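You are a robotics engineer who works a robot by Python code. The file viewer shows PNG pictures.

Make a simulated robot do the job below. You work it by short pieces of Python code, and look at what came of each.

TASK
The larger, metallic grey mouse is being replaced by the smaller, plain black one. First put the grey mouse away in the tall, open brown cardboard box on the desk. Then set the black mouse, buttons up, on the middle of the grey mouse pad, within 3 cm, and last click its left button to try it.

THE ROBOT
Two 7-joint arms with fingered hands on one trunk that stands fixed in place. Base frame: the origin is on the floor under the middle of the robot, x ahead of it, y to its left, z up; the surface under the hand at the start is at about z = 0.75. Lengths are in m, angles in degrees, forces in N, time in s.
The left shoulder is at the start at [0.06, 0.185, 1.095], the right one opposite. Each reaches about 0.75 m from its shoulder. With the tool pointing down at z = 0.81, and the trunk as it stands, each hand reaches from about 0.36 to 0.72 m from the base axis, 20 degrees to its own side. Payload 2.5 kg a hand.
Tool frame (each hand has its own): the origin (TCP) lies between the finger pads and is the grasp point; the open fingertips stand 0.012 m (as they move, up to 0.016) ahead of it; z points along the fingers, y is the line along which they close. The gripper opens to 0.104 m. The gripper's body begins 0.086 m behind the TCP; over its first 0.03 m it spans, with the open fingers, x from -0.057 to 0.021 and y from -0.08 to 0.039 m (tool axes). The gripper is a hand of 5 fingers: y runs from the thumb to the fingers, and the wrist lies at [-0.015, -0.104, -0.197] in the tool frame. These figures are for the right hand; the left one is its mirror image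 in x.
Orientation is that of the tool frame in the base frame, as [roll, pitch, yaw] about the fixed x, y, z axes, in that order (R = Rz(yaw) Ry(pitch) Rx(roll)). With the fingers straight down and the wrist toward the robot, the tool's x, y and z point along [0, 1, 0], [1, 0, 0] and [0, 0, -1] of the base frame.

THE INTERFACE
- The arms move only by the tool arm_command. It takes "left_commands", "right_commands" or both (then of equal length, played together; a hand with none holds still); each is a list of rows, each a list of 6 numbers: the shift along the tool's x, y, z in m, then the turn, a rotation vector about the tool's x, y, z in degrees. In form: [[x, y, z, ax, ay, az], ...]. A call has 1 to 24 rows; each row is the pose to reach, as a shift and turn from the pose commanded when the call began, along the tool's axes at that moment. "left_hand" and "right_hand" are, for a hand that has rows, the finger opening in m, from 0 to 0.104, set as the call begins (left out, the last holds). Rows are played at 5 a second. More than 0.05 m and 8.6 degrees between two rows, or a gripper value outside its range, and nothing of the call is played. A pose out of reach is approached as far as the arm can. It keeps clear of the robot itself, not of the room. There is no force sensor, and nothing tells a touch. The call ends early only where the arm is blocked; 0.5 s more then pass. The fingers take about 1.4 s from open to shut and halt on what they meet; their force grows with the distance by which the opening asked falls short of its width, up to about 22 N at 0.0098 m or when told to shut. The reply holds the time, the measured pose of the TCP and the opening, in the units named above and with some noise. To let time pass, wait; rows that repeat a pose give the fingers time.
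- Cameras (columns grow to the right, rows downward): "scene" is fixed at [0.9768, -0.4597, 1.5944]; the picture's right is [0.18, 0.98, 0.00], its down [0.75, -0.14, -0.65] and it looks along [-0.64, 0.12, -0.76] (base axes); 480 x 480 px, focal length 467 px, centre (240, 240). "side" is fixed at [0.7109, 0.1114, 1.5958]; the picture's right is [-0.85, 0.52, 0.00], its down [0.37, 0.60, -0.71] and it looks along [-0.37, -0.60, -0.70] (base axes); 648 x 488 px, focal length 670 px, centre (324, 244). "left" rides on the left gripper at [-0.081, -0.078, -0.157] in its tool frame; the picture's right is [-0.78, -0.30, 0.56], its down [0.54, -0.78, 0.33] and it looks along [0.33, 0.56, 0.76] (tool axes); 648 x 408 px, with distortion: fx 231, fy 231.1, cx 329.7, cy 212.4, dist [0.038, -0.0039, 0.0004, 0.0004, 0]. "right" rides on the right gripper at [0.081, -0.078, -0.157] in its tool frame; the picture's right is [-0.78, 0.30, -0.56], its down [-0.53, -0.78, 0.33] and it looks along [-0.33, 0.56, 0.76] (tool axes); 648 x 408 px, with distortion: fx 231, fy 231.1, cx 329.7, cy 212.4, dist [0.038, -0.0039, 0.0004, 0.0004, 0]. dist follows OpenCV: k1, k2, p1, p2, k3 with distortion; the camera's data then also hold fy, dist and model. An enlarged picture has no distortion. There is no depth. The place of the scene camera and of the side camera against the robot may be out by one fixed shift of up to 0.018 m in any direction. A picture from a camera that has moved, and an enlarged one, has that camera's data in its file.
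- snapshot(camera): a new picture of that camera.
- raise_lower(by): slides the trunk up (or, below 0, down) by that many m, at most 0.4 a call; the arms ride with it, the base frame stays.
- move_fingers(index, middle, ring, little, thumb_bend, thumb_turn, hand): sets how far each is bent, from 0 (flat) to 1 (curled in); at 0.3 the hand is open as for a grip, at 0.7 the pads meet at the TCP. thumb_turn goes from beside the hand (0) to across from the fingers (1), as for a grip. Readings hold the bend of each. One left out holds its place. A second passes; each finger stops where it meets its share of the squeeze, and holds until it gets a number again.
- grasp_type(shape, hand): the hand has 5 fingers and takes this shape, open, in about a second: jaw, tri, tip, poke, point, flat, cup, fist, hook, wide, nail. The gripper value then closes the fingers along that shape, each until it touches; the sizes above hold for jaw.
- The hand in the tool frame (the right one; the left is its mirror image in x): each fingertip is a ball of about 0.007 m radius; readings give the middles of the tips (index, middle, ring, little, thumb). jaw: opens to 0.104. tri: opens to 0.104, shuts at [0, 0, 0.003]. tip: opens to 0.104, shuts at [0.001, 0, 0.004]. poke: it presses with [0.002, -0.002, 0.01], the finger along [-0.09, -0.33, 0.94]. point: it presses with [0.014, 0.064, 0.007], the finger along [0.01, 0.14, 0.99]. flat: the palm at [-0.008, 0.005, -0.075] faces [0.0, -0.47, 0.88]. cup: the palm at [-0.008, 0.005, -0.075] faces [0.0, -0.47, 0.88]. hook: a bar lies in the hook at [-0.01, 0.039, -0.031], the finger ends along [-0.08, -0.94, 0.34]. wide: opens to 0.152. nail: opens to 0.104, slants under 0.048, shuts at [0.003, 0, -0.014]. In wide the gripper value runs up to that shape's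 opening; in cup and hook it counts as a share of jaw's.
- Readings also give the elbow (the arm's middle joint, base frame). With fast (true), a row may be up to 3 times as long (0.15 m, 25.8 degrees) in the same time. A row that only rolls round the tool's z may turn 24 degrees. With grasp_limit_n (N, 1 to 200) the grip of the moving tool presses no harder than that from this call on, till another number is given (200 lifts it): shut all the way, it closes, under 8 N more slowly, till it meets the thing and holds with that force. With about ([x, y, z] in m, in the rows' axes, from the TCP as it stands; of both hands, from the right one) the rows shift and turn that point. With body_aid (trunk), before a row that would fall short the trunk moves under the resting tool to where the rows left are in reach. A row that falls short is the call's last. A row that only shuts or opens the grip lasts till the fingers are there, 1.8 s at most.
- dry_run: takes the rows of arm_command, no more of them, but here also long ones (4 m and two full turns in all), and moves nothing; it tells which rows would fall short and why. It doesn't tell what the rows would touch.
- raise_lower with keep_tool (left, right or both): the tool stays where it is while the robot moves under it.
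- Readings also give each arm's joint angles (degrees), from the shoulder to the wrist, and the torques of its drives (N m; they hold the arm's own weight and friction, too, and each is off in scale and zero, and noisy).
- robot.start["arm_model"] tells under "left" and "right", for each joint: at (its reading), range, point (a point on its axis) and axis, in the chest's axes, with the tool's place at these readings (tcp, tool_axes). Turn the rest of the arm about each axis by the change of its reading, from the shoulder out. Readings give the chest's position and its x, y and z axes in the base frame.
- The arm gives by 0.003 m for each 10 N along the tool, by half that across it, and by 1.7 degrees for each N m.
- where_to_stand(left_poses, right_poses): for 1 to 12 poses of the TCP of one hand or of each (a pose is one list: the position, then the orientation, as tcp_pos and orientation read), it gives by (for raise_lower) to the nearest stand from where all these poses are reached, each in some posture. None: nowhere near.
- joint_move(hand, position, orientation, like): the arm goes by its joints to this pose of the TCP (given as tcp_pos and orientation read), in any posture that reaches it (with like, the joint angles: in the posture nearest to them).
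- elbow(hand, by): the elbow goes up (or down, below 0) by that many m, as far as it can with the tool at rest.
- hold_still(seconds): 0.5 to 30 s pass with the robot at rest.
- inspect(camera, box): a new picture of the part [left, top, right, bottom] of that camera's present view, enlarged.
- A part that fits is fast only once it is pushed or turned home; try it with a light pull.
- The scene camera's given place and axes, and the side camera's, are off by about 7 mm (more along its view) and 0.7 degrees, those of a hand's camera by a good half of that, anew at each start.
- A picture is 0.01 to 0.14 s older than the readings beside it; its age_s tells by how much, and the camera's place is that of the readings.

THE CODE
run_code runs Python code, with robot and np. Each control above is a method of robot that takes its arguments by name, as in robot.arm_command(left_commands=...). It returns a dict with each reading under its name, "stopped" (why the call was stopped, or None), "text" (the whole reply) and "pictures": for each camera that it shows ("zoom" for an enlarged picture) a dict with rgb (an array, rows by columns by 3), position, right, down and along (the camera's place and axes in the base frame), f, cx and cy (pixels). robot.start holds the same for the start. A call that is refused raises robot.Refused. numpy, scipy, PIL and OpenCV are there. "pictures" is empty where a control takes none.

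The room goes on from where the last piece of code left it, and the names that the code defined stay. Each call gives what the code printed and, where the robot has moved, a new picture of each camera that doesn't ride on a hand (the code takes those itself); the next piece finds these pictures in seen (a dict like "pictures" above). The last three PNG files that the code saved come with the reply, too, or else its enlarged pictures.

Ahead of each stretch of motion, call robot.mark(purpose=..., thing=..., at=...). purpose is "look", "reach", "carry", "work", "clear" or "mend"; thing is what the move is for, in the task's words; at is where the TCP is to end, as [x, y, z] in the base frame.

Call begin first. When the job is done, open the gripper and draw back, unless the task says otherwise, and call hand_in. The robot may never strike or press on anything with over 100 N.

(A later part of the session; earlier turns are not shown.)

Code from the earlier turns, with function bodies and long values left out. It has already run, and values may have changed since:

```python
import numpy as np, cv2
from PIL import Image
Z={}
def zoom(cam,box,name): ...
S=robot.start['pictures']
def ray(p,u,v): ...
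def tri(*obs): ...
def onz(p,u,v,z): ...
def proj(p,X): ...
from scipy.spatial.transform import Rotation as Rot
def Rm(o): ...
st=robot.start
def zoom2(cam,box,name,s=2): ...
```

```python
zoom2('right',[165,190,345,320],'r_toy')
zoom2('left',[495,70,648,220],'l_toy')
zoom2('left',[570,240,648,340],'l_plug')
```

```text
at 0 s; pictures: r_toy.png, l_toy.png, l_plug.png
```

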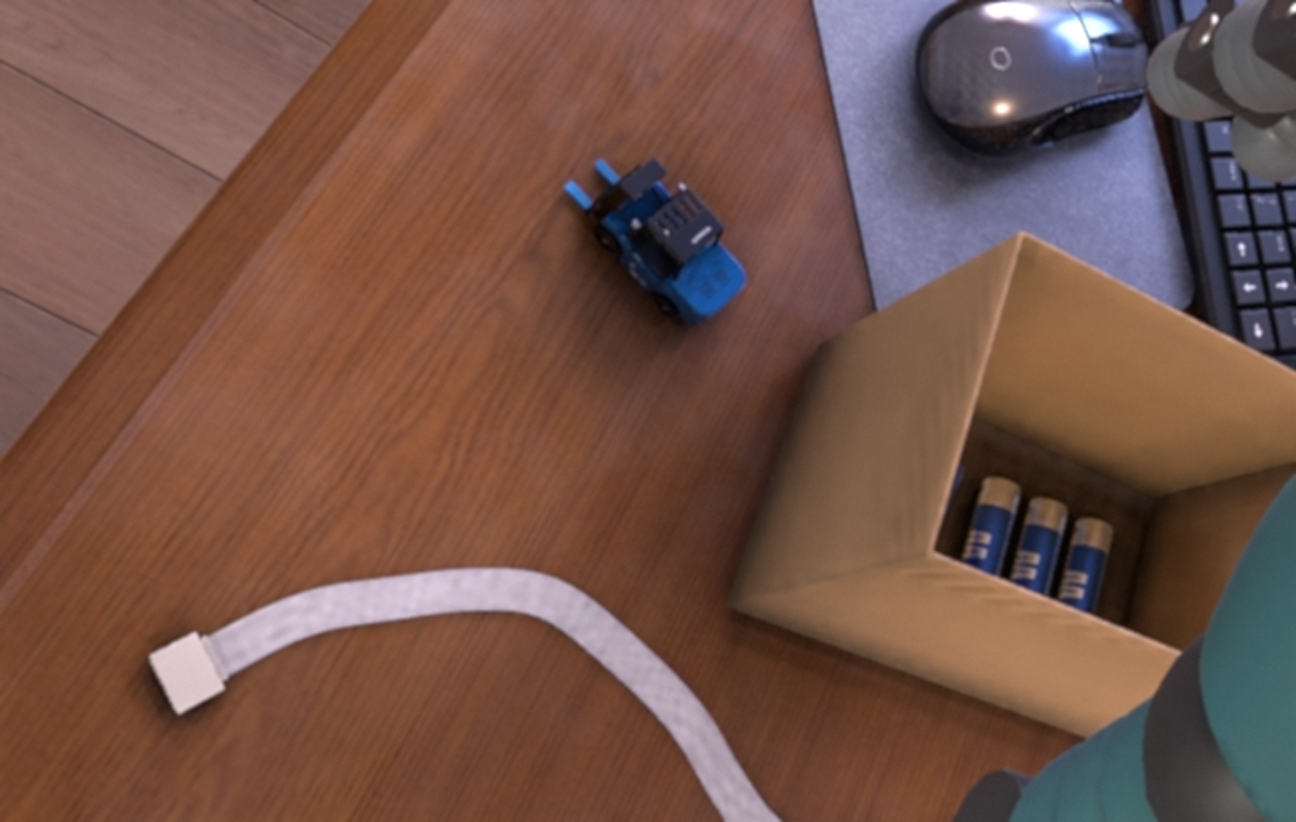

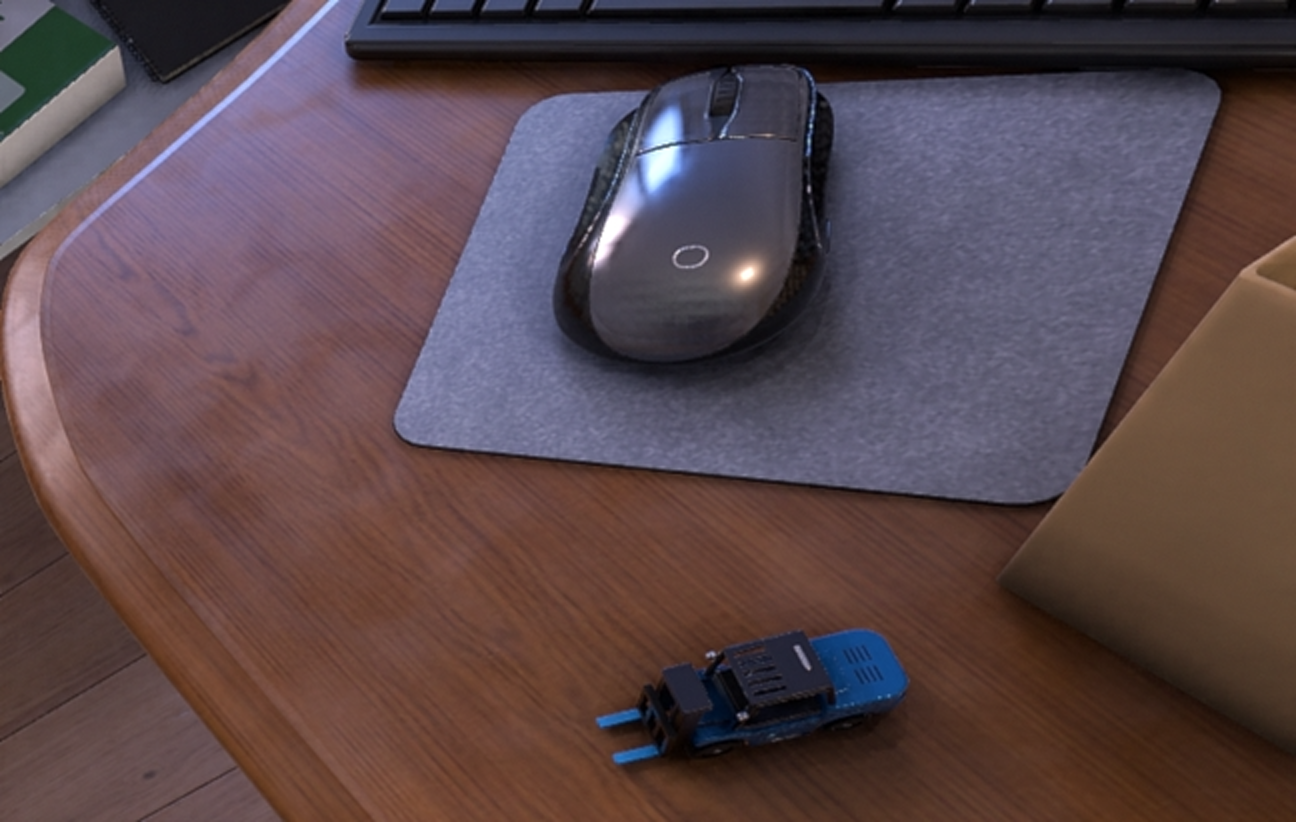

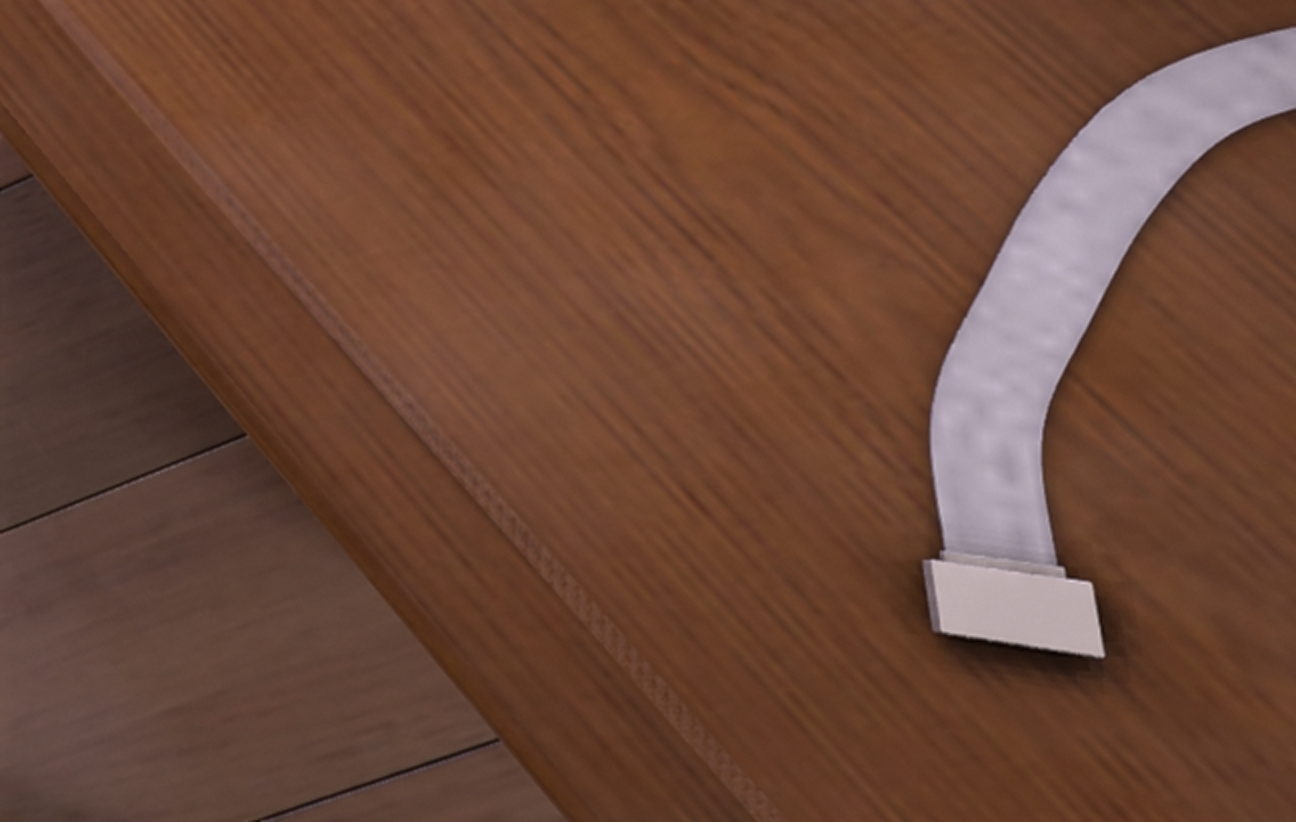

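```python
from scipy.optimize import least_squares
def camof(n): return {'sc':'scene','sd':'side','l':'left','r':'right'}[n.split('_')[0]]
OBS={
'logoG':[('sc_grey',293,122),('sd_pad',344,240),('l_toy',689,257),('r_toy',1000,58)],
'seamGmid':[('sc_grey',213,222),('sd_pad',247,215),('l_toy',717,139)],
'seamGL':[('sc_grey',266,261),('sd_pad',231,261),('l_toy',637,153)],
'seamGR':[('sc_grey',164,193),('sd_pad',265,182),('l_toy',800,140)],
'A':[('sc_box',59,128),('sd_blk',427,176)],
'D':[('sc_box',88,273),('sd_blk',104,341)],
'B':[('sc_toy',93,72),('sd_box',458,229),('r_toy',930,553)],
'C':[('sc_toy',218,426),('sd_box',315,314),('r_toy',1023,232),('l_toy',1240,274)],
'Cb':[('sc_toy',232,839),('sd_toy',133,331),('l_toy',998,583),('r_toy',820,345)],
'Bb':[('sd_toy',495,100),('r_toy',730,607)],
'Db':[('sc_box',129,429),('sd_box',169,311)],
'plug':[('sc_toy',597,155),('sd_toy',1178,365),('r_toy',187,673),('l_plug',1017,607)],
'bar':[('sc_toy',515,689),('sd_toy',309,454),('r_toy',702,234),('l_toy',803,657)],
'forkF':[('sc_toy',701,822),('sd_toy',331,744),('r_toy',598,162),('l_toy',597,722)],
'forkN':[('sc_toy',706,771),('sd_toy',399,730),('r_toy',568,184),('l_toy',615,759)],
'logoB':[('sc_blk',143,182),('sd_blk',356,137),('r_blk',300,250)],
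'seamBmid':[('sc_blk',157,236),('sd_blk',253,196)],
'seamBR':[('sc_blk',125,249),('sd_blk',217,175),('r_blk',321,187)],
'frontB':[('sc_blk',181,313),('sd_blk',149,308)],
}
def tip(h,i): return np.array(st[h+'_tcp_pos'])+Rm(st[h+'_orientation'])@np.array(st[h+'_fingertips'][i])
KN=[(tip('right',0),'sd_rh',378,882,2),(tip('right',4),'sd_rh',775,688,2),(tip('right',1),'sd_rh',333,845,2),
(tip('right',0),'sc_rh',602,882,2),(tip('right',1),'sc_rh',526,895,2),(tip('right',2),'sc_rh',451,893,2),(tip('right',3),'sc_rh',376,818,2),
(tip('left',0),'sd_lh',708,706,2),(tip('left',2),'sd_lh',853,862,2),(tip('left',3),'sd_lh',968,870,2),
(tip('left',0),'sc_lh',478,862,1),(tip('left',1),'sc_lh',588,860,1),(tip('left',4),'sc_lh',168,385,1),(tip('left',2),'sc_lh',712,830,1)]
CAMS=['scene','side','left','right']
def corr(p,c):
    q=dict(p);B=np.column_stack([p['right'],p['down'],p['along']])
    B2=B@Rot.from_rotvec(np.radians(c[3:])).as_matrix()
    q['position']=p['position']+B@c[:3];q['right'],q['down'],q['along']=B2.T
    return q
names=list(OBS)
def res(x,verbose=False):
    C={k:x[6*i:6*i+6] for i,k in enumerate(CAMS)};sh=x[24:27];P=x[27:].reshape(-1,3);r=[]
    def cp(n):
        q=corr(Z[n],C[camof(n)])
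        if camof(n) in('scene','side'): q['position']=q['position']+sh
        return q
    for k in CAMS:
        s=1 if k in('scene','side') else 0.6
        r+=list(C[k]/(np.array([.004,.004,.006,.45,.45,.45])*s))
    r+=list(sh/0.008)
    for n,X in zip(names,P):
        for (im,u,v) in OBS[n]:
            q=cp(im);d=(X-q['position'])@q['along'];e=(proj(q,X)-[u,v])/q['f']*d
            r+=list(e/0.0006)
            if verbose: print(n,im,np.round(e*1000,1))
    for X,im,u,v,s in KN:
        q=cp(im);d=(X-q['position'])@q['along'];e=(proj(q,X)*s-[u,v])/s/q['f']*d
        r+=list(e/0.0015)
        if verbose: print('tip',im,np.round(e*1000,1))
    g=dict(zip(names,P))
    r+=[(g['A'][2]-g[k][2])/0.0007 for k in 'BCD']+[(g['Cb'][2]-g[k][2])/0.001 for k in ('Bb','Db')]
    return np.array(r)
x0=np.concatenate([np.zeros(27)]+[tri(*[(Z[i],u,v) for i,u,v in OBS[n]])[0] for n in names])
sol=least_squares(res,x0,loss='soft_l1',x_scale='jac');x=sol.x
res(x,True)
CC={k:x[6*i:6*i+6] for i,k in enumerate(CAMS)};SH=x[24:27];PT=dict(zip(names,x[27:].reshape(-1,3)))
print(CC,SH)
for n in names: print(n,PT[n])
def fix(p,cam):
    q=corr(p,CC[cam])
    if cam in('scene','side'): q['position']=q['position']+SH
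    return q
def F(n): return fix(Z[n],camof(n))
```

```text
logoG sc_grey [ 0.2 -0. ]
logoG sd_pad [0.1 0.3]
logoG l_toy [ 0.2 -0.2]
logoG r_toy [0.1 0.1]
seamGmid sc_grey [ 0.1 -0.2]
seamGmid sd_pad [-0.3  0.3]
seamGmid l_toy [0.2 0. ]
seamGL sc_grey [-0.3 -0.3]
seamGL sd_pad [-0.5 -0.2]
seamGL l_toy [-0.2  0.4]
seamGR sc_grey [-0.2 -0. ]
seamGR sd_pad [-0.  -0.1]
seamGR l_toy [-0.2  0.1]
A sc_box [ 0.2 -0.3]
A sd_blk [-0.3 -0.2]
D sc_box [-0.1  0.1]
D sd_blk [0.1 0.1]
B sc_toy [-0.2 -0.1]
B sd_box [0.1 0.2]
B r_toy [ 0.  -0.1]
C sc_toy [-0.3 -0. ]
C sd_box [0.1 0.6]
C r_toy [-0.1 -0.3]
C l_toy [0.2 0. ]
Cb sc_toy [-0.2 -0.1]
Cb sd_toy [0.  0.3]
Cb l_toy [ 0.  -0.5]
Cb r_toy [-0.4  0.1]
Bb sd_toy [-0.3 -0.9]
Bb r_toy [-0.9 -0.2]
Db sc_box [0.  0.3]
Db sd_box [ 0.2 -0.1]
plug sc_toy [0.  0.1]
plug sd_toy [ 0.1 -0.2]
plug r_toy [0.3 0.1]
plug l_plug [-0.2  0.2]
bar sc_toy [0.1 0. ]
bar sd_toy [ 0.1 -0.2]
bar r_toy [-0.   0.3]
bar l_toy [-0.2 -0.1]
forkF sc_toy [0.1 0. ]
forkF sd_toy [0.  0.1]
forkF r_toy [ 0.  -0.2]
forkF l_toy [0.3 0. ]
forkN sc_toy [0.1 0. ]
forkN sd_toy [0.1 0.1]
forkN r_toy [0.2 0.1]
forkN l_toy [-0. -0.]
logoB sc_blk [0.2 0.1]
logoB sd_blk [0.1 0.4]
logoB r_blk [0.6 0.2]
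seamBmid sc_blk [-0.1 -0.1]
seamBmid sd_blk [-0.1  0.1]
seamBR sc_blk [-0.1 -0. ]
seamBR sd_blk [ 0.1 -0.1]
seamBR r_blk [-0.2 -0.1]
frontB sc_blk [0.2 0.6]
frontB sd_blk [ 0.2 -0.6]
tip sd_rh [1.1 0.2]
tip sd_rh [-0.   0.5]
tip sd_rh [-0.1 -0.7]
tip sc_rh [ 0.  -0.7]
tip sc_rh [-0.3 -0.4]
tip sc_rh [-0.2 -0.6]
tip sc_rh [0.2 0.7]
tip sd_lh [ 0.8 -0.1]
tip sd_lh [-0.8 -1. ]
tip sd_lh [-0.8 -0. ]
tip sc_lh [0.  0.3]
tip sc_lh [0.6 0.3]
tip sc_lh [0.3 0.9]
tip sc_lh [0.3 0. ]
{'scene': array([-0.0001, -0.0052,  0.0042,  0.608 ,  0.5485,  0.0722]), 'side': array([-0.0022,  0.0009, -0.0057,  0.0782,  0.0768,  0.1033]), 'left': array([ 0.0018, -0.0006, -0.0041,  0.1242,  0.3109,  0.0788]), 'right': array([-0.001 , -0.0022,  0.0019,  0.0252, -0.0289, -0.163 ])} [-0.0032  0.0058  0.0102]
logoG [ 0.5601 -0.3858  0.7895]
seamGmid [ 0.5912 -0.4179  0.7921]
seamGL [ 0.6058 -0.4033  0.7886]
seamGR [ 0.5764 -0.4323  0.7878]
A [ 0.3493 -0.5485  0.9016]
D [ 0.447  -0.538   0.9017]
B [ 0.3323 -0.3908  0.9016]
C [ 0.4302 -0.3802  0.9018]
Cb [ 0.43   -0.3802  0.7513]
Bb [ 0.3318 -0.3912  0.7509]
Db [ 0.4477 -0.5385  0.7516]
plug [ 0.2508 -0.2571  0.7549]
bar [ 0.4273 -0.3161  0.7889]
forkF [ 0.4467 -0.2768  0.7542]
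forkN [ 0.4336 -0.2725  0.7539]
logoB [ 0.2982 -0.6858  0.7831]
seamBmid [ 0.3388 -0.6763  0.7865]
seamBR [ 0.3418 -0.6936  0.7832]
frontB [ 0.3798 -0.6663  0.7704]
at 0 s; pictures: none, as the robot has not moved
```

```python
zoom2('scene',[0,215,190,405],'sc_cab')
zoom2('side',[70,80,310,300],'sd_cab')
def ortho(n,z,xr,yr,res_=0.00025,grid=0.02):
    p=F(n) if isinstance(n,str) else n
    xs=np.arange(xr[1],xr[0],-res_);ys=np.arange(yr[1],yr[0],-res_)
    Yg,Xg=np.meshgrid(ys,xs);P=np.stack([Xg,Yg,np.full_like(Xg,z)],-1)-p['position']
    w=P@p['along'];u=p['f']*(P@p['right'])/w+p['cx'];v=p['f']*(P@p['down'])/w+p['cy']
    im=cv2.remap(p['rgb'],u.astype('f4'),v.astype('f4'),cv2.INTER_LINEAR)
    im=(255*(im/255.)**0.7).astype('u1')
    for gx in np.arange(np.ceil(xr[0]/grid)*grid,xr[1],grid):
        r=int((xr[1]-gx)/res_);im[r:r+1,::4]=(255,255,0);cv2.putText(im,'%.2f'%gx,(0,r-2),0,0.4,(255,255,0))
    for gy in np.arange(np.ceil(yr[0]/grid)*grid,yr[1],grid):
        c=int((yr[1]-gy)/res_);im[::4,c:c+1]=(255,255,0);cv2.putText(im,'%.2f'%gy,(c+2,10),0,0.4,(255,255,0))
    return im
Image.fromarray(np.hstack([ortho('sc_pad',0.754,(0.42,0.70),(-0.55,-0.28),0.0004),ortho('sd_pad',0.754,(0.42,0.70),(-0.55,-0.28),0.0004)])).save('o1.png')
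```

```text
at 0 s; pictures: sc_cab.png, sd_cab.png, o1.png
```

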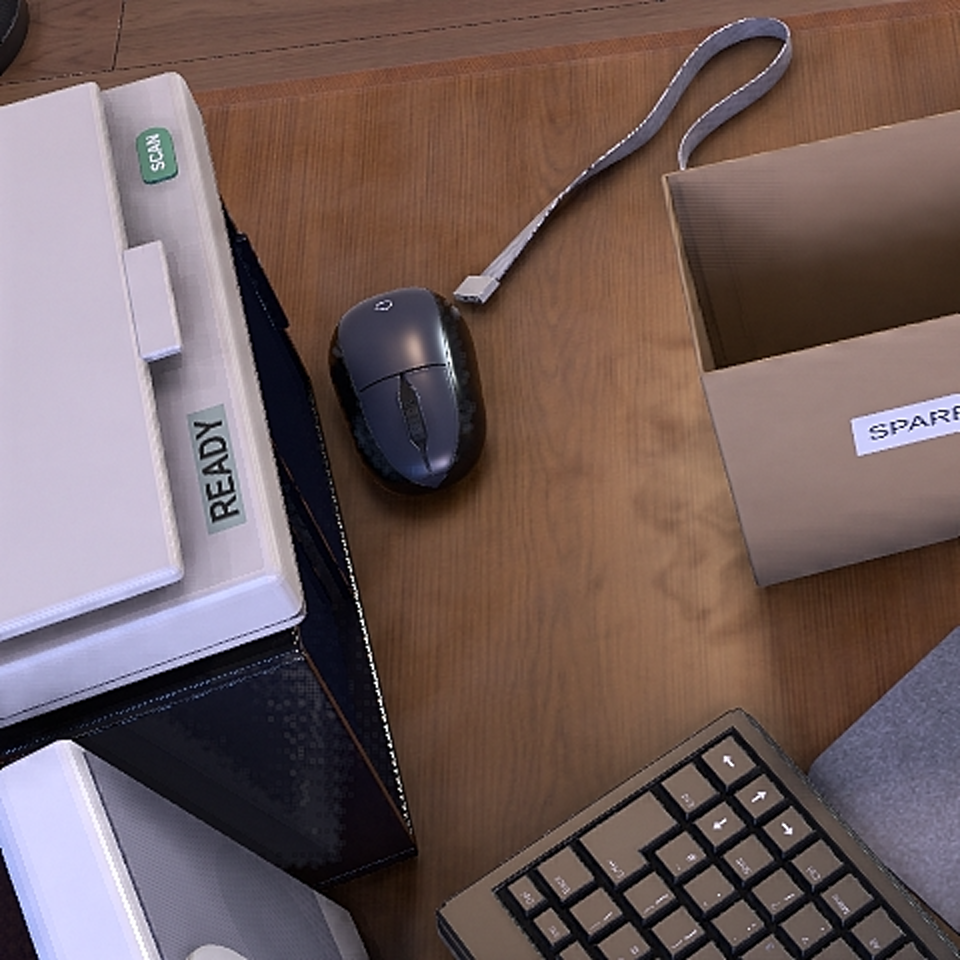

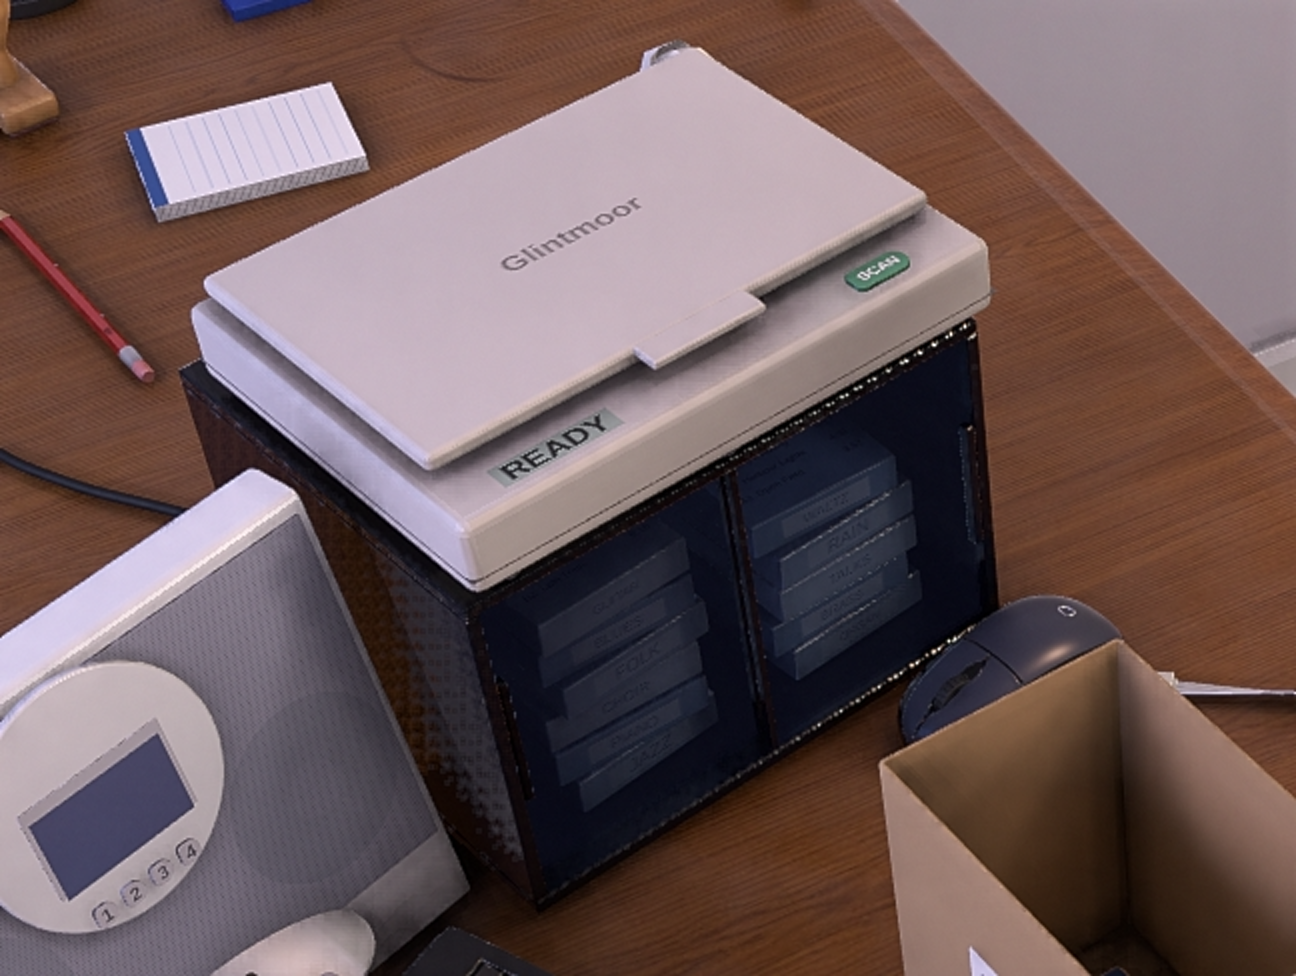

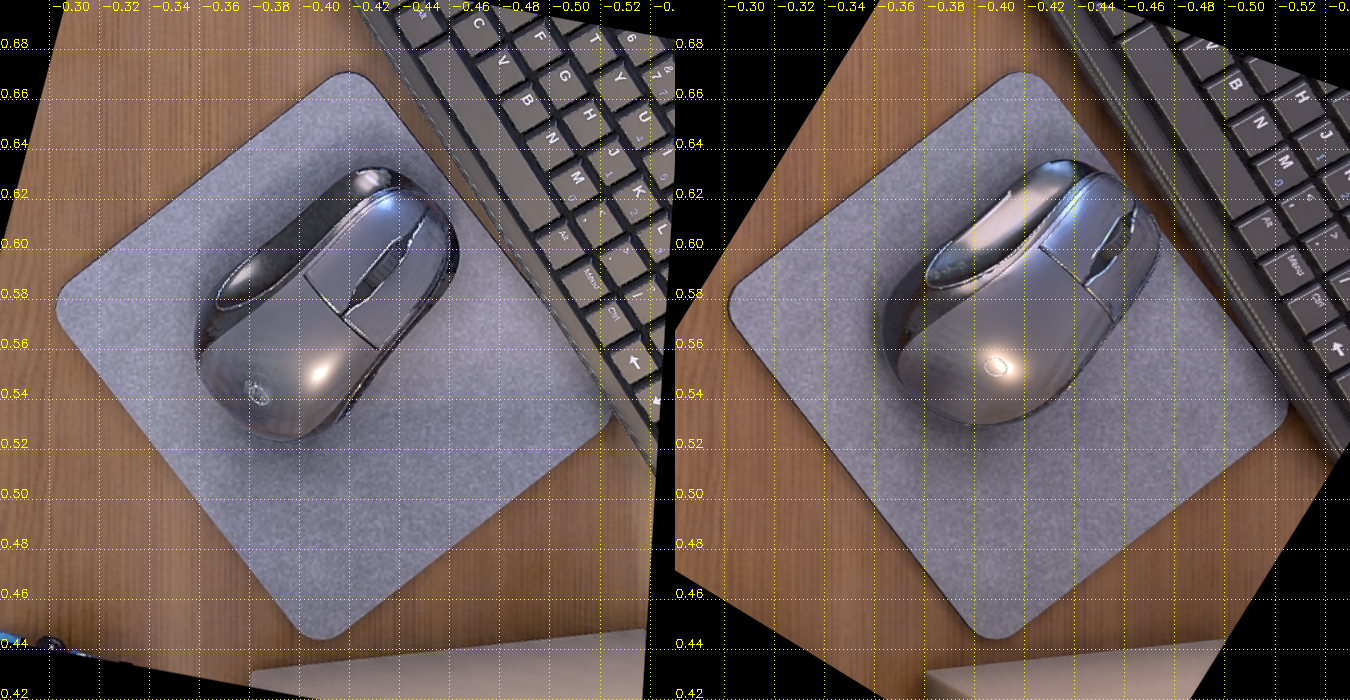

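```python
zoom2('right',[285,175,350,225],'r_grey')
zoom2('scene',[50,260,115,325],'sc_blk2')
zoom2('right',[345,320,405,375],'r_blk2')
for n in ['r_grey','sc_blk2','r_blk2']:
    Image.fromarray((255*(Z[n]['rgb']/255.)**0.6).astype('u1')).save(n+'.png')
a,b=F('sc_cab'),F('sd_cab')
print('cab bottom far corner',tri((a,416,850),(b,539,908)),onz(a,416,850,0.751),onz(b,539,908,0.751))
print('cab top far corner',tri((a,303,648),(b,478,603)))
print('scanner top far',tri((a,279,574),(b,467,524)), 'near',tri((a,178,73),(b,988,243)))
print('scanner seam far',tri((a,304,614),(b,472,582)))
print('scan btn',tri((a,157,155),(b,878,270)))
print('lid tab',tri((a,181,350),(b,652,360)),tri((a,161,241),(b,765,303)))
print('cab base pts',onz(b,770,757,0.751),onz(b,1000,612,0.751),onz(a,345,520,0.751),onz(a,305,375,0.751),onz(F('r_blk'),325,245,0.751))
print('cab top near',tri((b,974,322),(F('r_blk'),503,277)))
print('speaker',tri((a,72,741),(b,297,490)))
print('kbd',onz(a,738,710,0.77),onz(a,440,912,0.77))
print('plug2',onz(a,477,288,0.755))
```

```text
cab bottom far corner (array([ 0.5401, -0.6706,  0.7575]), [0.0, 0.0]) [ 0.5369 -0.6722  0.751 ] [ 0.5388 -0.6766  0.751 ]
cab top far corner (array([ 0.5368, -0.671 ,  0.9105]), [0.0027, 0.0027])
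scanner top far (array([ 0.5341, -0.6672,  0.9496]), [0.0015, 0.0015]) near (array([ 0.3057, -0.7195,  0.9481]), [0.001, 0.001])
scanner seam far (array([ 0.537 , -0.6651,  0.9273]), [0.0006, 0.0006])
scan btn (array([ 0.3508, -0.7212,  0.9523]), [0.0006, 0.0006])
lid tab (array([ 0.4495, -0.7007,  0.9629]), [0.0014, 0.0014]) (array([ 0.4002, -0.712 ,  0.9619]), [0.0009, 0.0009])
cab base pts [ 0.4275 -0.7044  0.751 ] [ 0.3064 -0.7319  0.751 ] [ 0.3835 -0.706   0.751 ] [ 0.3046 -0.7269  0.751 ] [ 0.3143 -0.738   0.751 ]
cab top near (array([ 0.3105, -0.7262,  0.9097]), [0.0001, 0.0001])
speaker (array([ 0.5749, -0.7288,  0.9385]), [0.0016, 0.0016])
kbd [ 0.5113 -0.5473  0.77  ] [ 0.5722 -0.6581  0.77  ]
plug2 [ 0.2728 -0.6527  0.755 ]
at 0 s; pictures: r_grey.png, sc_blk2.png, r_blk2.png
```

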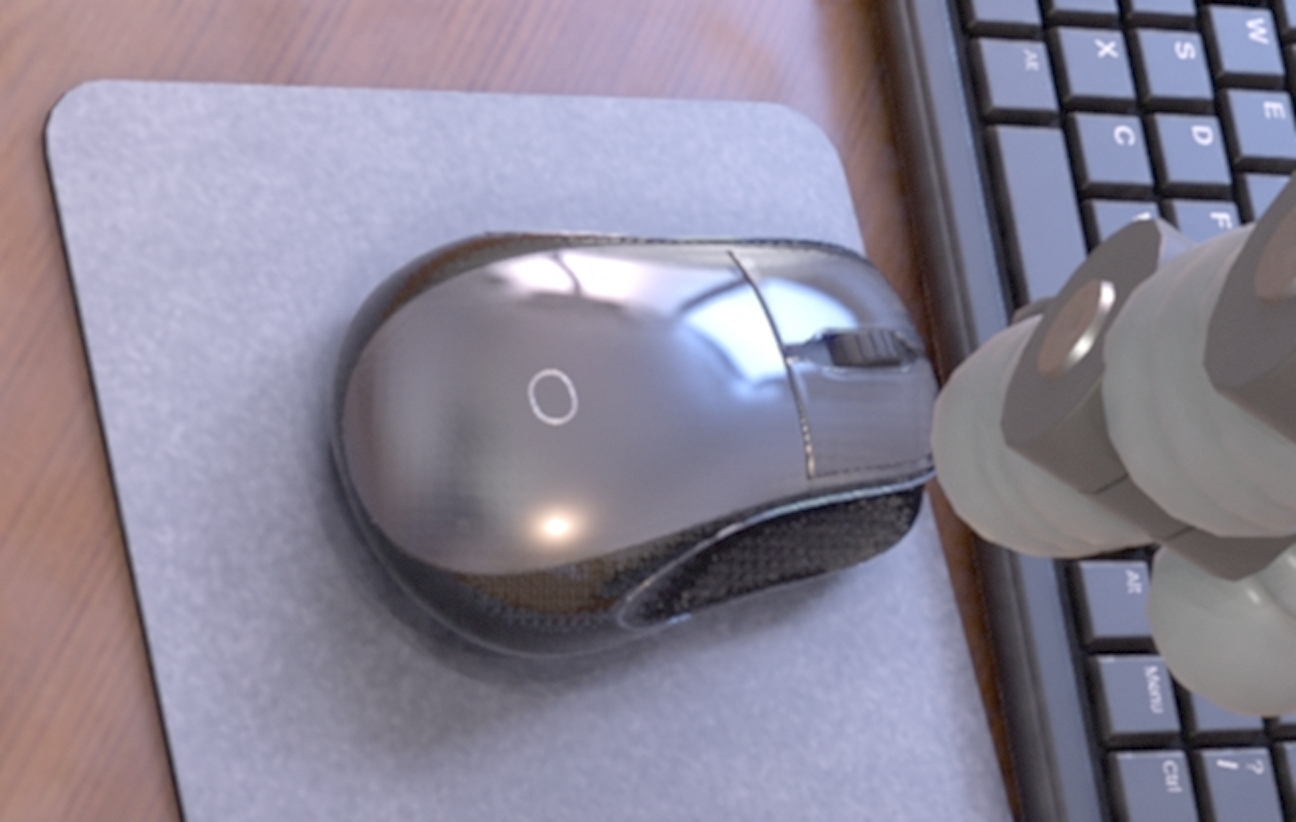

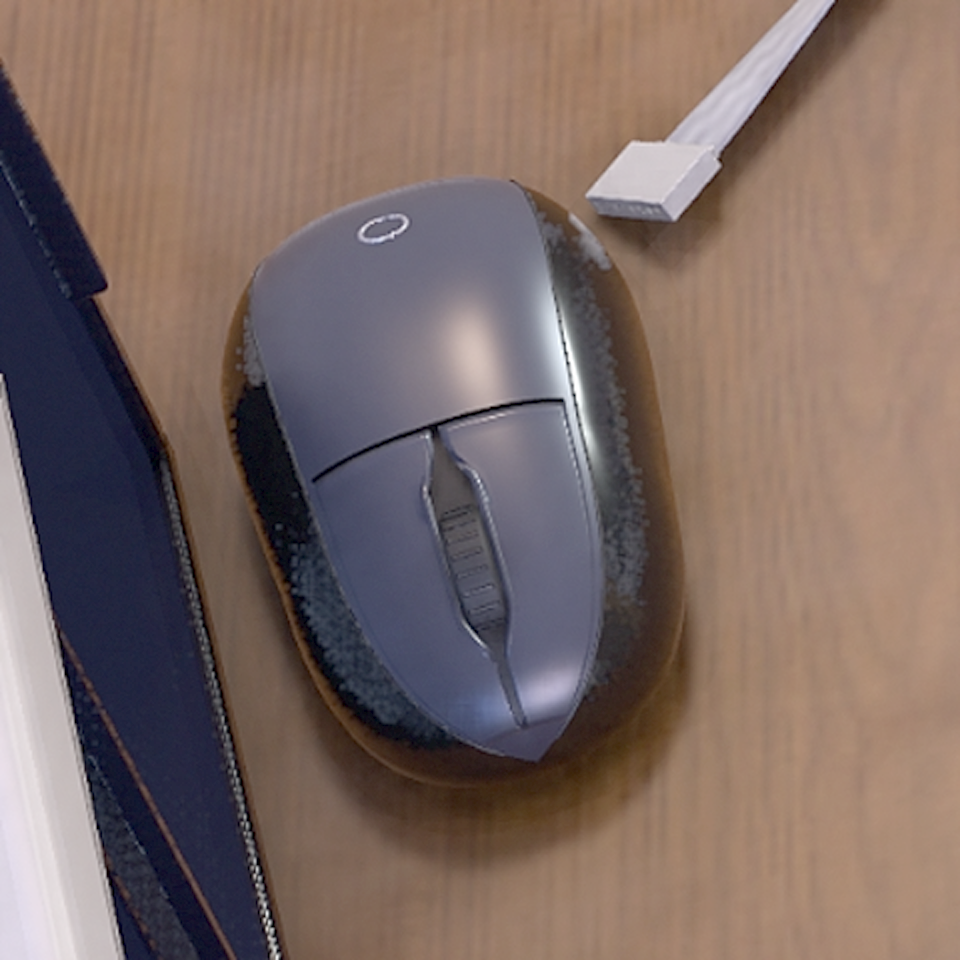

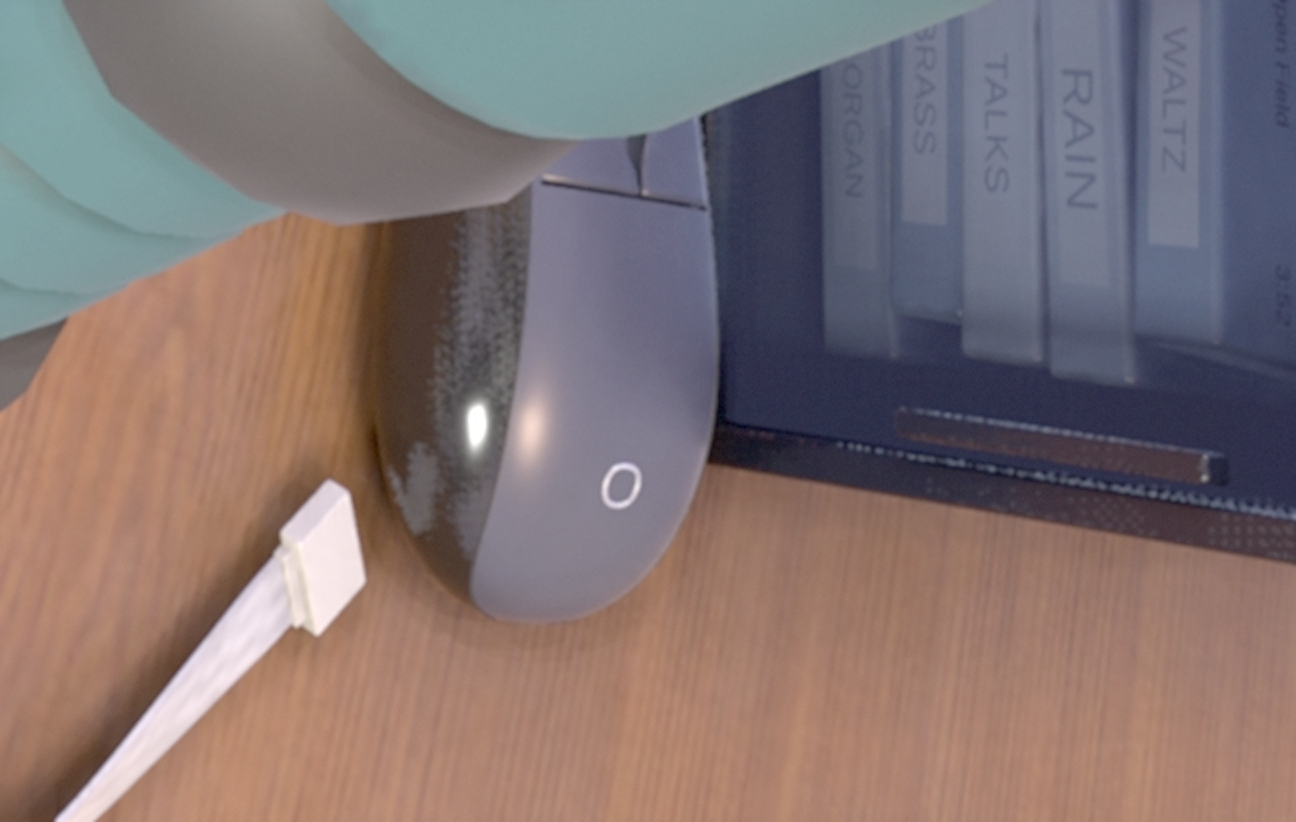

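```python
SILG={'sc_grey':[(262,78),(300,82),(335,98),(362,122),(376,155),(380,185),(374,215),(355,250),(325,280),(290,320),(262,355),(235,385),(210,399),(185,401),(150,390),(115,368),(92,340),(83,310),(88,285),(105,255),(135,205),(160,170),(178,135),(195,110),(225,90)],
'sd_pad':[(195,178),(235,177),(280,180),(330,184),(365,195),(392,218),(405,245),(407,275),(398,300),(378,325),(350,340),(320,342),(290,335),(250,323),(200,311),(165,298),(148,283),(143,260),(146,235),(160,208),(175,188)],
'l_toy':[(740,66),(790,65),(810,72),(828,97),(834,120),(830,170),(829,220),(831,250),(820,285),(795,318),(755,347),(700,363),(650,365),(600,356),(568,337),(554,305),(558,270),(578,215),(597,165),(612,127),(635,108),(655,88),(690,72)],
'r_grey':[(490,233),(600,235),(720,239),(820,242),(865,260),(900,300),(935,370),(945,420),(935,475),(920,515),(895,548),(800,585),(690,620),(600,650),(530,657),(470,640),(410,590),(360,520),(333,440),(335,370),(360,310),(410,262)]}
SILB={'sc_blk2':[(460,178),(515,181),(570,210),(615,265),(645,335),(665,430),(680,530),(686,600),(672,660),(630,715),(560,765),(490,786),(430,783),(375,755),(325,700),(285,610),(248,500),(222,400),(228,335),(260,260),(320,218),(390,190)],
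'r_blk2':[(385,225),(376,330),(376,420),(392,500),(425,560),(475,608),(530,623),(590,613),(650,570),(695,490),(718,390),(718,290),(702,115),(690,-400),(380,-400)],
'sd_blk':[(320,116),(360,120),(400,141),(430,170),(520,300),(300,480),(137,322),(129,285),(133,255),(160,215),(215,172),(255,140),(285,123)]}
def hull(sil,c,hd,z0,sym=True):
    f=np.array([np.cos(np.radians(hd)),np.sin(np.radians(hd)),0]);l=np.array([-f[1],f[0],0])
    a=np.arange(-.075,.0751,.001);b=np.arange(-.045,.0451,.001);h=np.arange(0,.05,.001)
    A,B,H=np.meshgrid(a,b,h,indexing='ij');P=np.array([c[0],c[1],z0])+A[...,None]*f+B[...,None]*l+H[...,None]*[0,0,1]
    ok=np.ones(A.shape,bool)
    for n,poly in sil.items():
        p=F(n);Q=P-p['position'];w=Q@p['along'];u=p['f']*(Q@p['right'])/w+p['cx'];v=p['f']*(Q@p['down'])/w+p['cy']
        m=np.zeros((3000,3000),'u1');cv2.fillPoly(m,[np.array(poly)+800],1)
        ok&=m[np.clip(v+800,0,2999).astype(int),np.clip(u+800,0,2999).astype(int)]>0
    return a,b,h,ok
import matplotlib;matplotlib.use('Agg')
```

```text
Traceback (most recent call last):
  File "code12", line 19, in <module>
    import matplotlib;matplotlib.use('Agg')
    ^^^^^^^^^^^^^^^^^
ModuleNotFoundError: No module named 'matplotlib'
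at 0 s; pictures: none, as the robot has not moved
```

```python
def report(sil,c,hd,z0):
    a,b,h,ok=hull(sil,c,hd,z0)
    for k in (2,6,10,14,18,22,26,30,34):
        m=ok[:,:,k]
        if m.any():
            ia=np.where(m.any(1))[0];ib=np.where(m.any(0))[0]
            s='h=%2d  len %d..%d | '%(k,round(a[ia[0]]*1e3),round(a[ia[-1]]*1e3))
            for aa in (-45,-35,-25,-10,0,10,25,35,45):
                j=np.where(m[aa+75])[0]
                s+=' a%d:[%d,%d]'%(aa,j[0]-45,j[-1]-45) if len(j) else ' a%d:-'%aa
            print(s)
    return a,b,h,ok
HG=report(SILG,(0.586,-0.4125),-45.5,0.754)
print()
HB=report(SILB,(0.332,-0.678),13.3,0.751)
def loc(X,c,hd,z0):
    f=np.array([np.cos(np.radians(hd)),np.sin(np.radians(hd)),0]);l=np.array([-f[1],f[0],0]);d=X-np.array([c[0],c[1],z0]);return np.round(np.array([d@f,d@l,d[2]])*1000,1)
for k in ['logoG','seamGmid','seamGL','seamGR']: print(k,loc(PT[k],(0.586,-0.4125),-45.5,0.754))
for k in ['logoB','seamBmid','seamBR','frontB']: print(k,loc(PT[k],(0.332,-0.678),13.3,0.751))
print('seamBL',loc(tri((F('sc_blk2'),564,401),(F('sd_blk'),296,234),(F('r_blk2'),542,180))[0],(0.332,-0.678),13.3,0.751))
print('handle',loc(tri((F('sc_blk2'),106,288),(F('r_blk2'),897,440),(F('sd_cab'),975,548))[0],(0.332,-0.678),13.3,0.751))
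for X in ([0.5401,-0.6706,0.7575],[0.3046,-0.7269,0.751],[0.3835,-0.706,0.751],[0.4275,-0.7044,0.751],[0.3105,-0.7262,0.9097],[0.3057,-0.7195,0.9481],[0.537,-0.6651,0.9273],[0.2728,-0.6527,0.755],PT['A'],PT['D']): print(loc(np.array(X),(0.332,-0.678),13.3,0.751))
```

```text
h= 2  len -56..54 |  a-45:[-26,27] a-35:[-32,31] a-25:[-33,31] a-10:[-33,30] a0:[-32,30] a10:[-31,30] a25:[-29,29] a35:[-28,28] a45:[-26,24]
h= 6  len -59..55 |  a-45:[-29,29] a-35:[-33,33] a-25:[-34,33] a-10:[-33,32] a0:[-32,32] a10:[-32,31] a25:[-30,31] a35:[-29,29] a45:[-26,25]
h=10  len -62..56 |  a-45:[-30,29] a-35:[-34,34] a-25:[-35,35] a-10:[-34,34] a0:[-33,33] a10:[-32,32] a25:[-30,31] a35:[-29,30] a45:[-26,26]
h=14  len -61..55 |  a-45:[-29,29] a-35:[-34,33] a-25:[-35,35] a-10:[-33,34] a0:[-32,33] a10:[-31,32] a25:[-29,30] a35:[-28,28] a45:[-24,24]
h=18  len -59..53 |  a-45:[-27,29] a-35:[-32,33] a-25:[-34,34] a-10:[-32,33] a0:[-31,31] a10:[-30,30] a25:[-29,28] a35:[-27,26] a45:[-22,22]
h=22  len -58..51 |  a-45:[-25,29] a-35:[-31,32] a-25:[-32,33] a-10:[-31,31] a0:[-30,29] a10:[-29,28] a25:[-26,26] a35:[-23,24] a45:[-19,20]
h=26  len -56..47 |  a-45:[-22,29] a-35:[-29,31] a-25:[-30,31] a-10:[-30,29] a0:[-28,27] a10:[-26,26] a25:[-24,24] a35:[-21,23] a45:[-15,15]
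h=30  len -54..44 |  a-45:[-20,28] a-35:[-27,30] a-25:[-28,29] a-10:[-27,27] a0:[-25,26] a10:[-24,24] a25:[-21,22] a35:[-18,19] a45:-
h=34  len -52..40 |  a-45:[-18,27] a-35:[-24,28] a-25:[-25,27] a-10:[-24,25] a0:[-23,24] a10:[-21,22] a25:[-18,20] a35:[-15,16] a45:-

h= 2  len -56..46 |  a-45:[-28,17] a-35:[-30,23] a-25:[-30,25] a-10:[-29,25] a0:[-29,25] a10:[-28,26] a25:[-25,25] a35:[-21,21] a45:[-10,7]
h= 6  len -56..49 |  a-45:[-27,21] a-35:[-30,26] a-25:[-30,29] a-10:[-29,29] a0:[-28,29] a10:[-28,28] a25:[-26,26] a35:[-22,22] a45:[-13,14]
h=10  len -56..51 |  a-45:[-25,24] a-35:[-28,28] a-25:[-29,29] a-10:[-29,30] a0:[-28,29] a10:[-28,28] a25:[-26,26] a35:[-23,24] a45:[-13,17]
h=14  len -55..54 |  a-45:[-22,23] a-35:[-27,27] a-25:[-29,29] a-10:[-28,30] a0:[-28,29] a10:[-27,29] a25:[-26,27] a35:[-23,25] a45:[-14,21]
h=18  len -53..56 |  a-45:[-20,21] a-35:[-26,26] a-25:[-28,29] a-10:[-28,30] a0:[-28,30] a10:[-27,29] a25:[-26,28] a35:[-21,26] a45:[-13,23]
h=22  len -50..58 |  a-45:[-17,18] a-35:[-23,26] a-25:[-27,29] a-10:[-28,31] a0:[-27,30] a10:[-25,30] a25:[-24,28] a35:[-19,27] a45:[-12,24]
h=26  len -46..60 |  a-45:[-9,10] a-35:[-21,23] a-25:[-25,28] a-10:[-25,30] a0:[-24,31] a10:[-23,30] a25:[-21,29] a35:[-17,27] a45:[-11,26]
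h=30  len -43..63 |  a-45:- a-35:[-16,21] a-25:[-20,27] a-10:[-22,30] a0:[-20,31] a10:[-19,30] a25:[-17,29] a35:[-15,28] a45:[-10,27]
h=34  len -39..65 |  a-45:- a-35:[-10,18] a-25:[-16,26] a-10:[-18,30] a0:[-17,31] a10:[-15,31] a25:[-13,30] a35:[-12,29] a45:[-8,27]
logoG [-37.2   0.2  35.5]
seamGmid [ 7.5 -0.  38.1]
seamGL [ 7.3 20.6 34.6]
seamGR [  7.4 -20.7  33.8]
logoB [-34.6   0.2  32.1]
seamBmid [ 7.   0.1 35.5]
seamBR [  6.  -17.4  32.2]
frontB [49.3  0.4 19.4]
seamBL [ 6.3 18.2 31.3]
handle [-22.  -37.4  52.9]
[204.2 -40.7   6.5]
[-37.9 -41.3   0. ]
[ 43.7 -39.1   0. ]
[ 86.9 -47.7   0. ]
[-32.  -42.  158.7]
[-35.1 -34.3 197.1]
[202.5 -34.6 176.3]
[-51.8  38.2   4. ]
[ 46.6 122.1 150.6]
[144.2 109.8 150.7]
at 0 s; pictures: none, as the robot has not moved
```

```python
Z['r_full']=S['right'];Z['l_full']=S['left']
def totool(p,h):
    R=Rm(st[h+'_orientation']);t=np.array(st[h+'_tcp_pos']);q=dict(p)
    M=np.diag([-1,1,1.]) if h=='left' else np.eye(3)
    q['position']=M@R.T@(p['position']-t)
    for k in('right','down','along'): q[k]=M@R.T@p[k]
    return q
V={'sdr':(totool(F('sd_rh'),'right'),2),'scr':(totool(F('sc_rh'),'right'),2),'scl':(totool(F('sc_lh'),'left'),1),'sdl':(totool(F('sd_lh'),'left'),2),'r':(totool(F('r_full'),'right'),2),'l':(totool(F('l_full'),'left'),2)}
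J={'iM':[('sdr',540,545),('scr',606,478),('scl',550,232),('sdl',935,328)],
'mM':[('sdr',455,497),('scr',512,500),('scl',708,235),('sdl',1008,442)],
'rM':[('sdr',420,434),('scr',411,490),('scl',843,190),('sdl',1148,528)],
'lM':[('sdr',400,378),('scr',317,468),('sdl',1278,570)],
'iP':[('sdr',455,728),('scr',608,700),('scl',513,570),('sdl',805,535)],
'mP':[('sdr',332,690),('scr',532,745),('scl',722,608),('sdl',820,662)],
'rP':[('sdr',300,614),('scr',439,715),('scl',845,538),('sdl',952,722)],
'lP':[('sdr',322,522),('scr',347,655),('sdl',1118,728)],
'iD':[('sdr',411,825),('scr',606,815),('scl',494,750)],
'mD':[('sdr',314,802),('scr',532,862),('scl',655,792),('sdl',778,765)],
'rD':[('scr',448,840),('scl',790,735),('sdl',875,825)],
'lD':[('scr',363,750),('sdl',1030,812)],
'tI':[('sdr',772,632),('scl',222,287),('r',640,660),('l',680,645)],
'tM':[('sdr',770,540),('scl',300,140),('r',715,617),('l',598,595)],
'tC':[('sdr',770,395),('r',850,540),('l',470,525)],
'tT':[('sdr',775,688),('scl',168,385),('r',603,680),('l',712,672)],
'screw1':[('sdr',636,324),('scr',524,251)],'screw2':[('sdr',562,269),('scr',407,261)],'screw3':[('sdr',751,225),('scr',501,120)],'screw4':[('sdr',671,167),('scr',385,127)],
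'fl':[('sdr',812,144),('scr',511,16)]}
JP={}
for n,o in J.items():
    X,e=tri(*[(V[k][0],u/V[k][1],v/V[k][1]) for k,u,v in o]);JP[n]=X;print(n,np.round(X*1000,1),e)
for f in 'imrl':
    T=np.array(st['right_fingertips']['imrl'.index(f)]);P=[JP[f+'M'],JP[f+'P'],JP[f+'D'],T]
    d=np.diff(P,axis=0);print(f,np.linalg.norm(d,axis=1),np.degrees(np.arctan2(d[:,2],d[:,1])))
for uv in [(1000,485),(1047,503),(1093,523),(955,470)]: print('batt',onz(F('r_toy'),*uv,0.764))
print('inner corner',onz(F('r_toy'),1155,497,0.753))
print('batt side',onz(F('sd_box'),287,272,0.764),onz(F('sd_box'),308,295,0.764))
print('kbd edge',[loc(onz(F('l_toy'),u,v,z),(0.586,-0.4125),-45.5,0.754) for u,v,z in [(350,58,0.752),(850,65,0.752),(1290,68,0.752)]])
```

```text
iM [ 10.7  28.7 -79.9] [0.0001, 0.0008, 0.0005, 0.0005]
mM [-10.3  34.3 -80.3] [0.0008, 0.0006, 0.001, 0.0009]
rM [-31.6  28.6 -81.3] [0.001, 0.0015, 0.0004, 0.0018]
lM [-48.8  21.  -83.7] [0.0003, 0.0003, 0.0003]
iP [  8.8  45.1 -36.8] [0.0006, 0.0015, 0.0011, 0.0001]
mP [-11.2  62.9 -40.9] [0.0007, 0.0015, 0.0009, 0.0001]
rP [-30.7  57.  -46.2] [0.0006, 0.0014, 0.0004, 0.0009]
lP [-47.2  40.7 -53. ] [0.0014, 0.0019, 0.0006]
iD [  7.2  53.1 -12.4] [0.0005, 0.0014, 0.0011]
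mD [-11.8  64.6 -11. ] [0.0003, 0.0014, 0.0013, 0.0005]
rD [-30.   63.2 -18. ] [0.0012, 0.0006, 0.0006]
lD [-44.9  48.3 -31.5] [0.0, 0.0]
tI [  1.4 -53.6 -18.4] [0.0007, 0.0014, 0.0002, 0.0012]
tM [  4.3 -41.4 -52.3] [0.0026, 0.0005, 0.0012, 0.0025]
tC [  9.7 -29.8 -96.8] [0.0017, 0.0004, 0.0019]
tT [ -0.8 -61.1   3.2] [0.0007, 0.0006, 0.0008, 0.0009]
screw1 [  -0.9   -0.3 -116. ] [0.0003, 0.0003]
screw2 [ -25.3   -0.5 -116. ] [0.0002, 0.0002]
screw3 [  -0.7  -27.7 -130.3] [0.0003, 0.0003]
screw4 [ -25.3  -26.8 -131.5] [0.0003, 0.0003]
fl [   3.2  -36.9 -147.7] [0.0002, 0.0002]
i [0.046  0.0258 0.0162] [69.2326 71.8108 72.99  ]
m [0.0487 0.0299 0.0157] [ 54.0188  86.7954 111.341 ]
r [0.0452 0.0288 0.0184] [ 50.9745  77.6735 101.5901]
l [0.0365 0.0228 0.0152] [57.3034 70.607  54.4305]
batt [ 0.4128 -0.4646  0.764 ]
batt [ 0.4159 -0.4861  0.764 ]
batt [ 0.4183 -0.508   0.764 ]
batt [ 0.4091 -0.4451  0.764 ]
inner corner [ 0.4463 -0.5378  0.753 ]
batt side [ 0.3725 -0.5177  0.764 ] [ 0.3707 -0.4941  0.764 ]
kbd edge [array([101.9, 125.4,  -2. ]), array([ 67.2, -31.8,  -2. ]), array([  46.8, -129.3,   -2. ])]
at 0 s; pictures: none, as the robot has not moved
```

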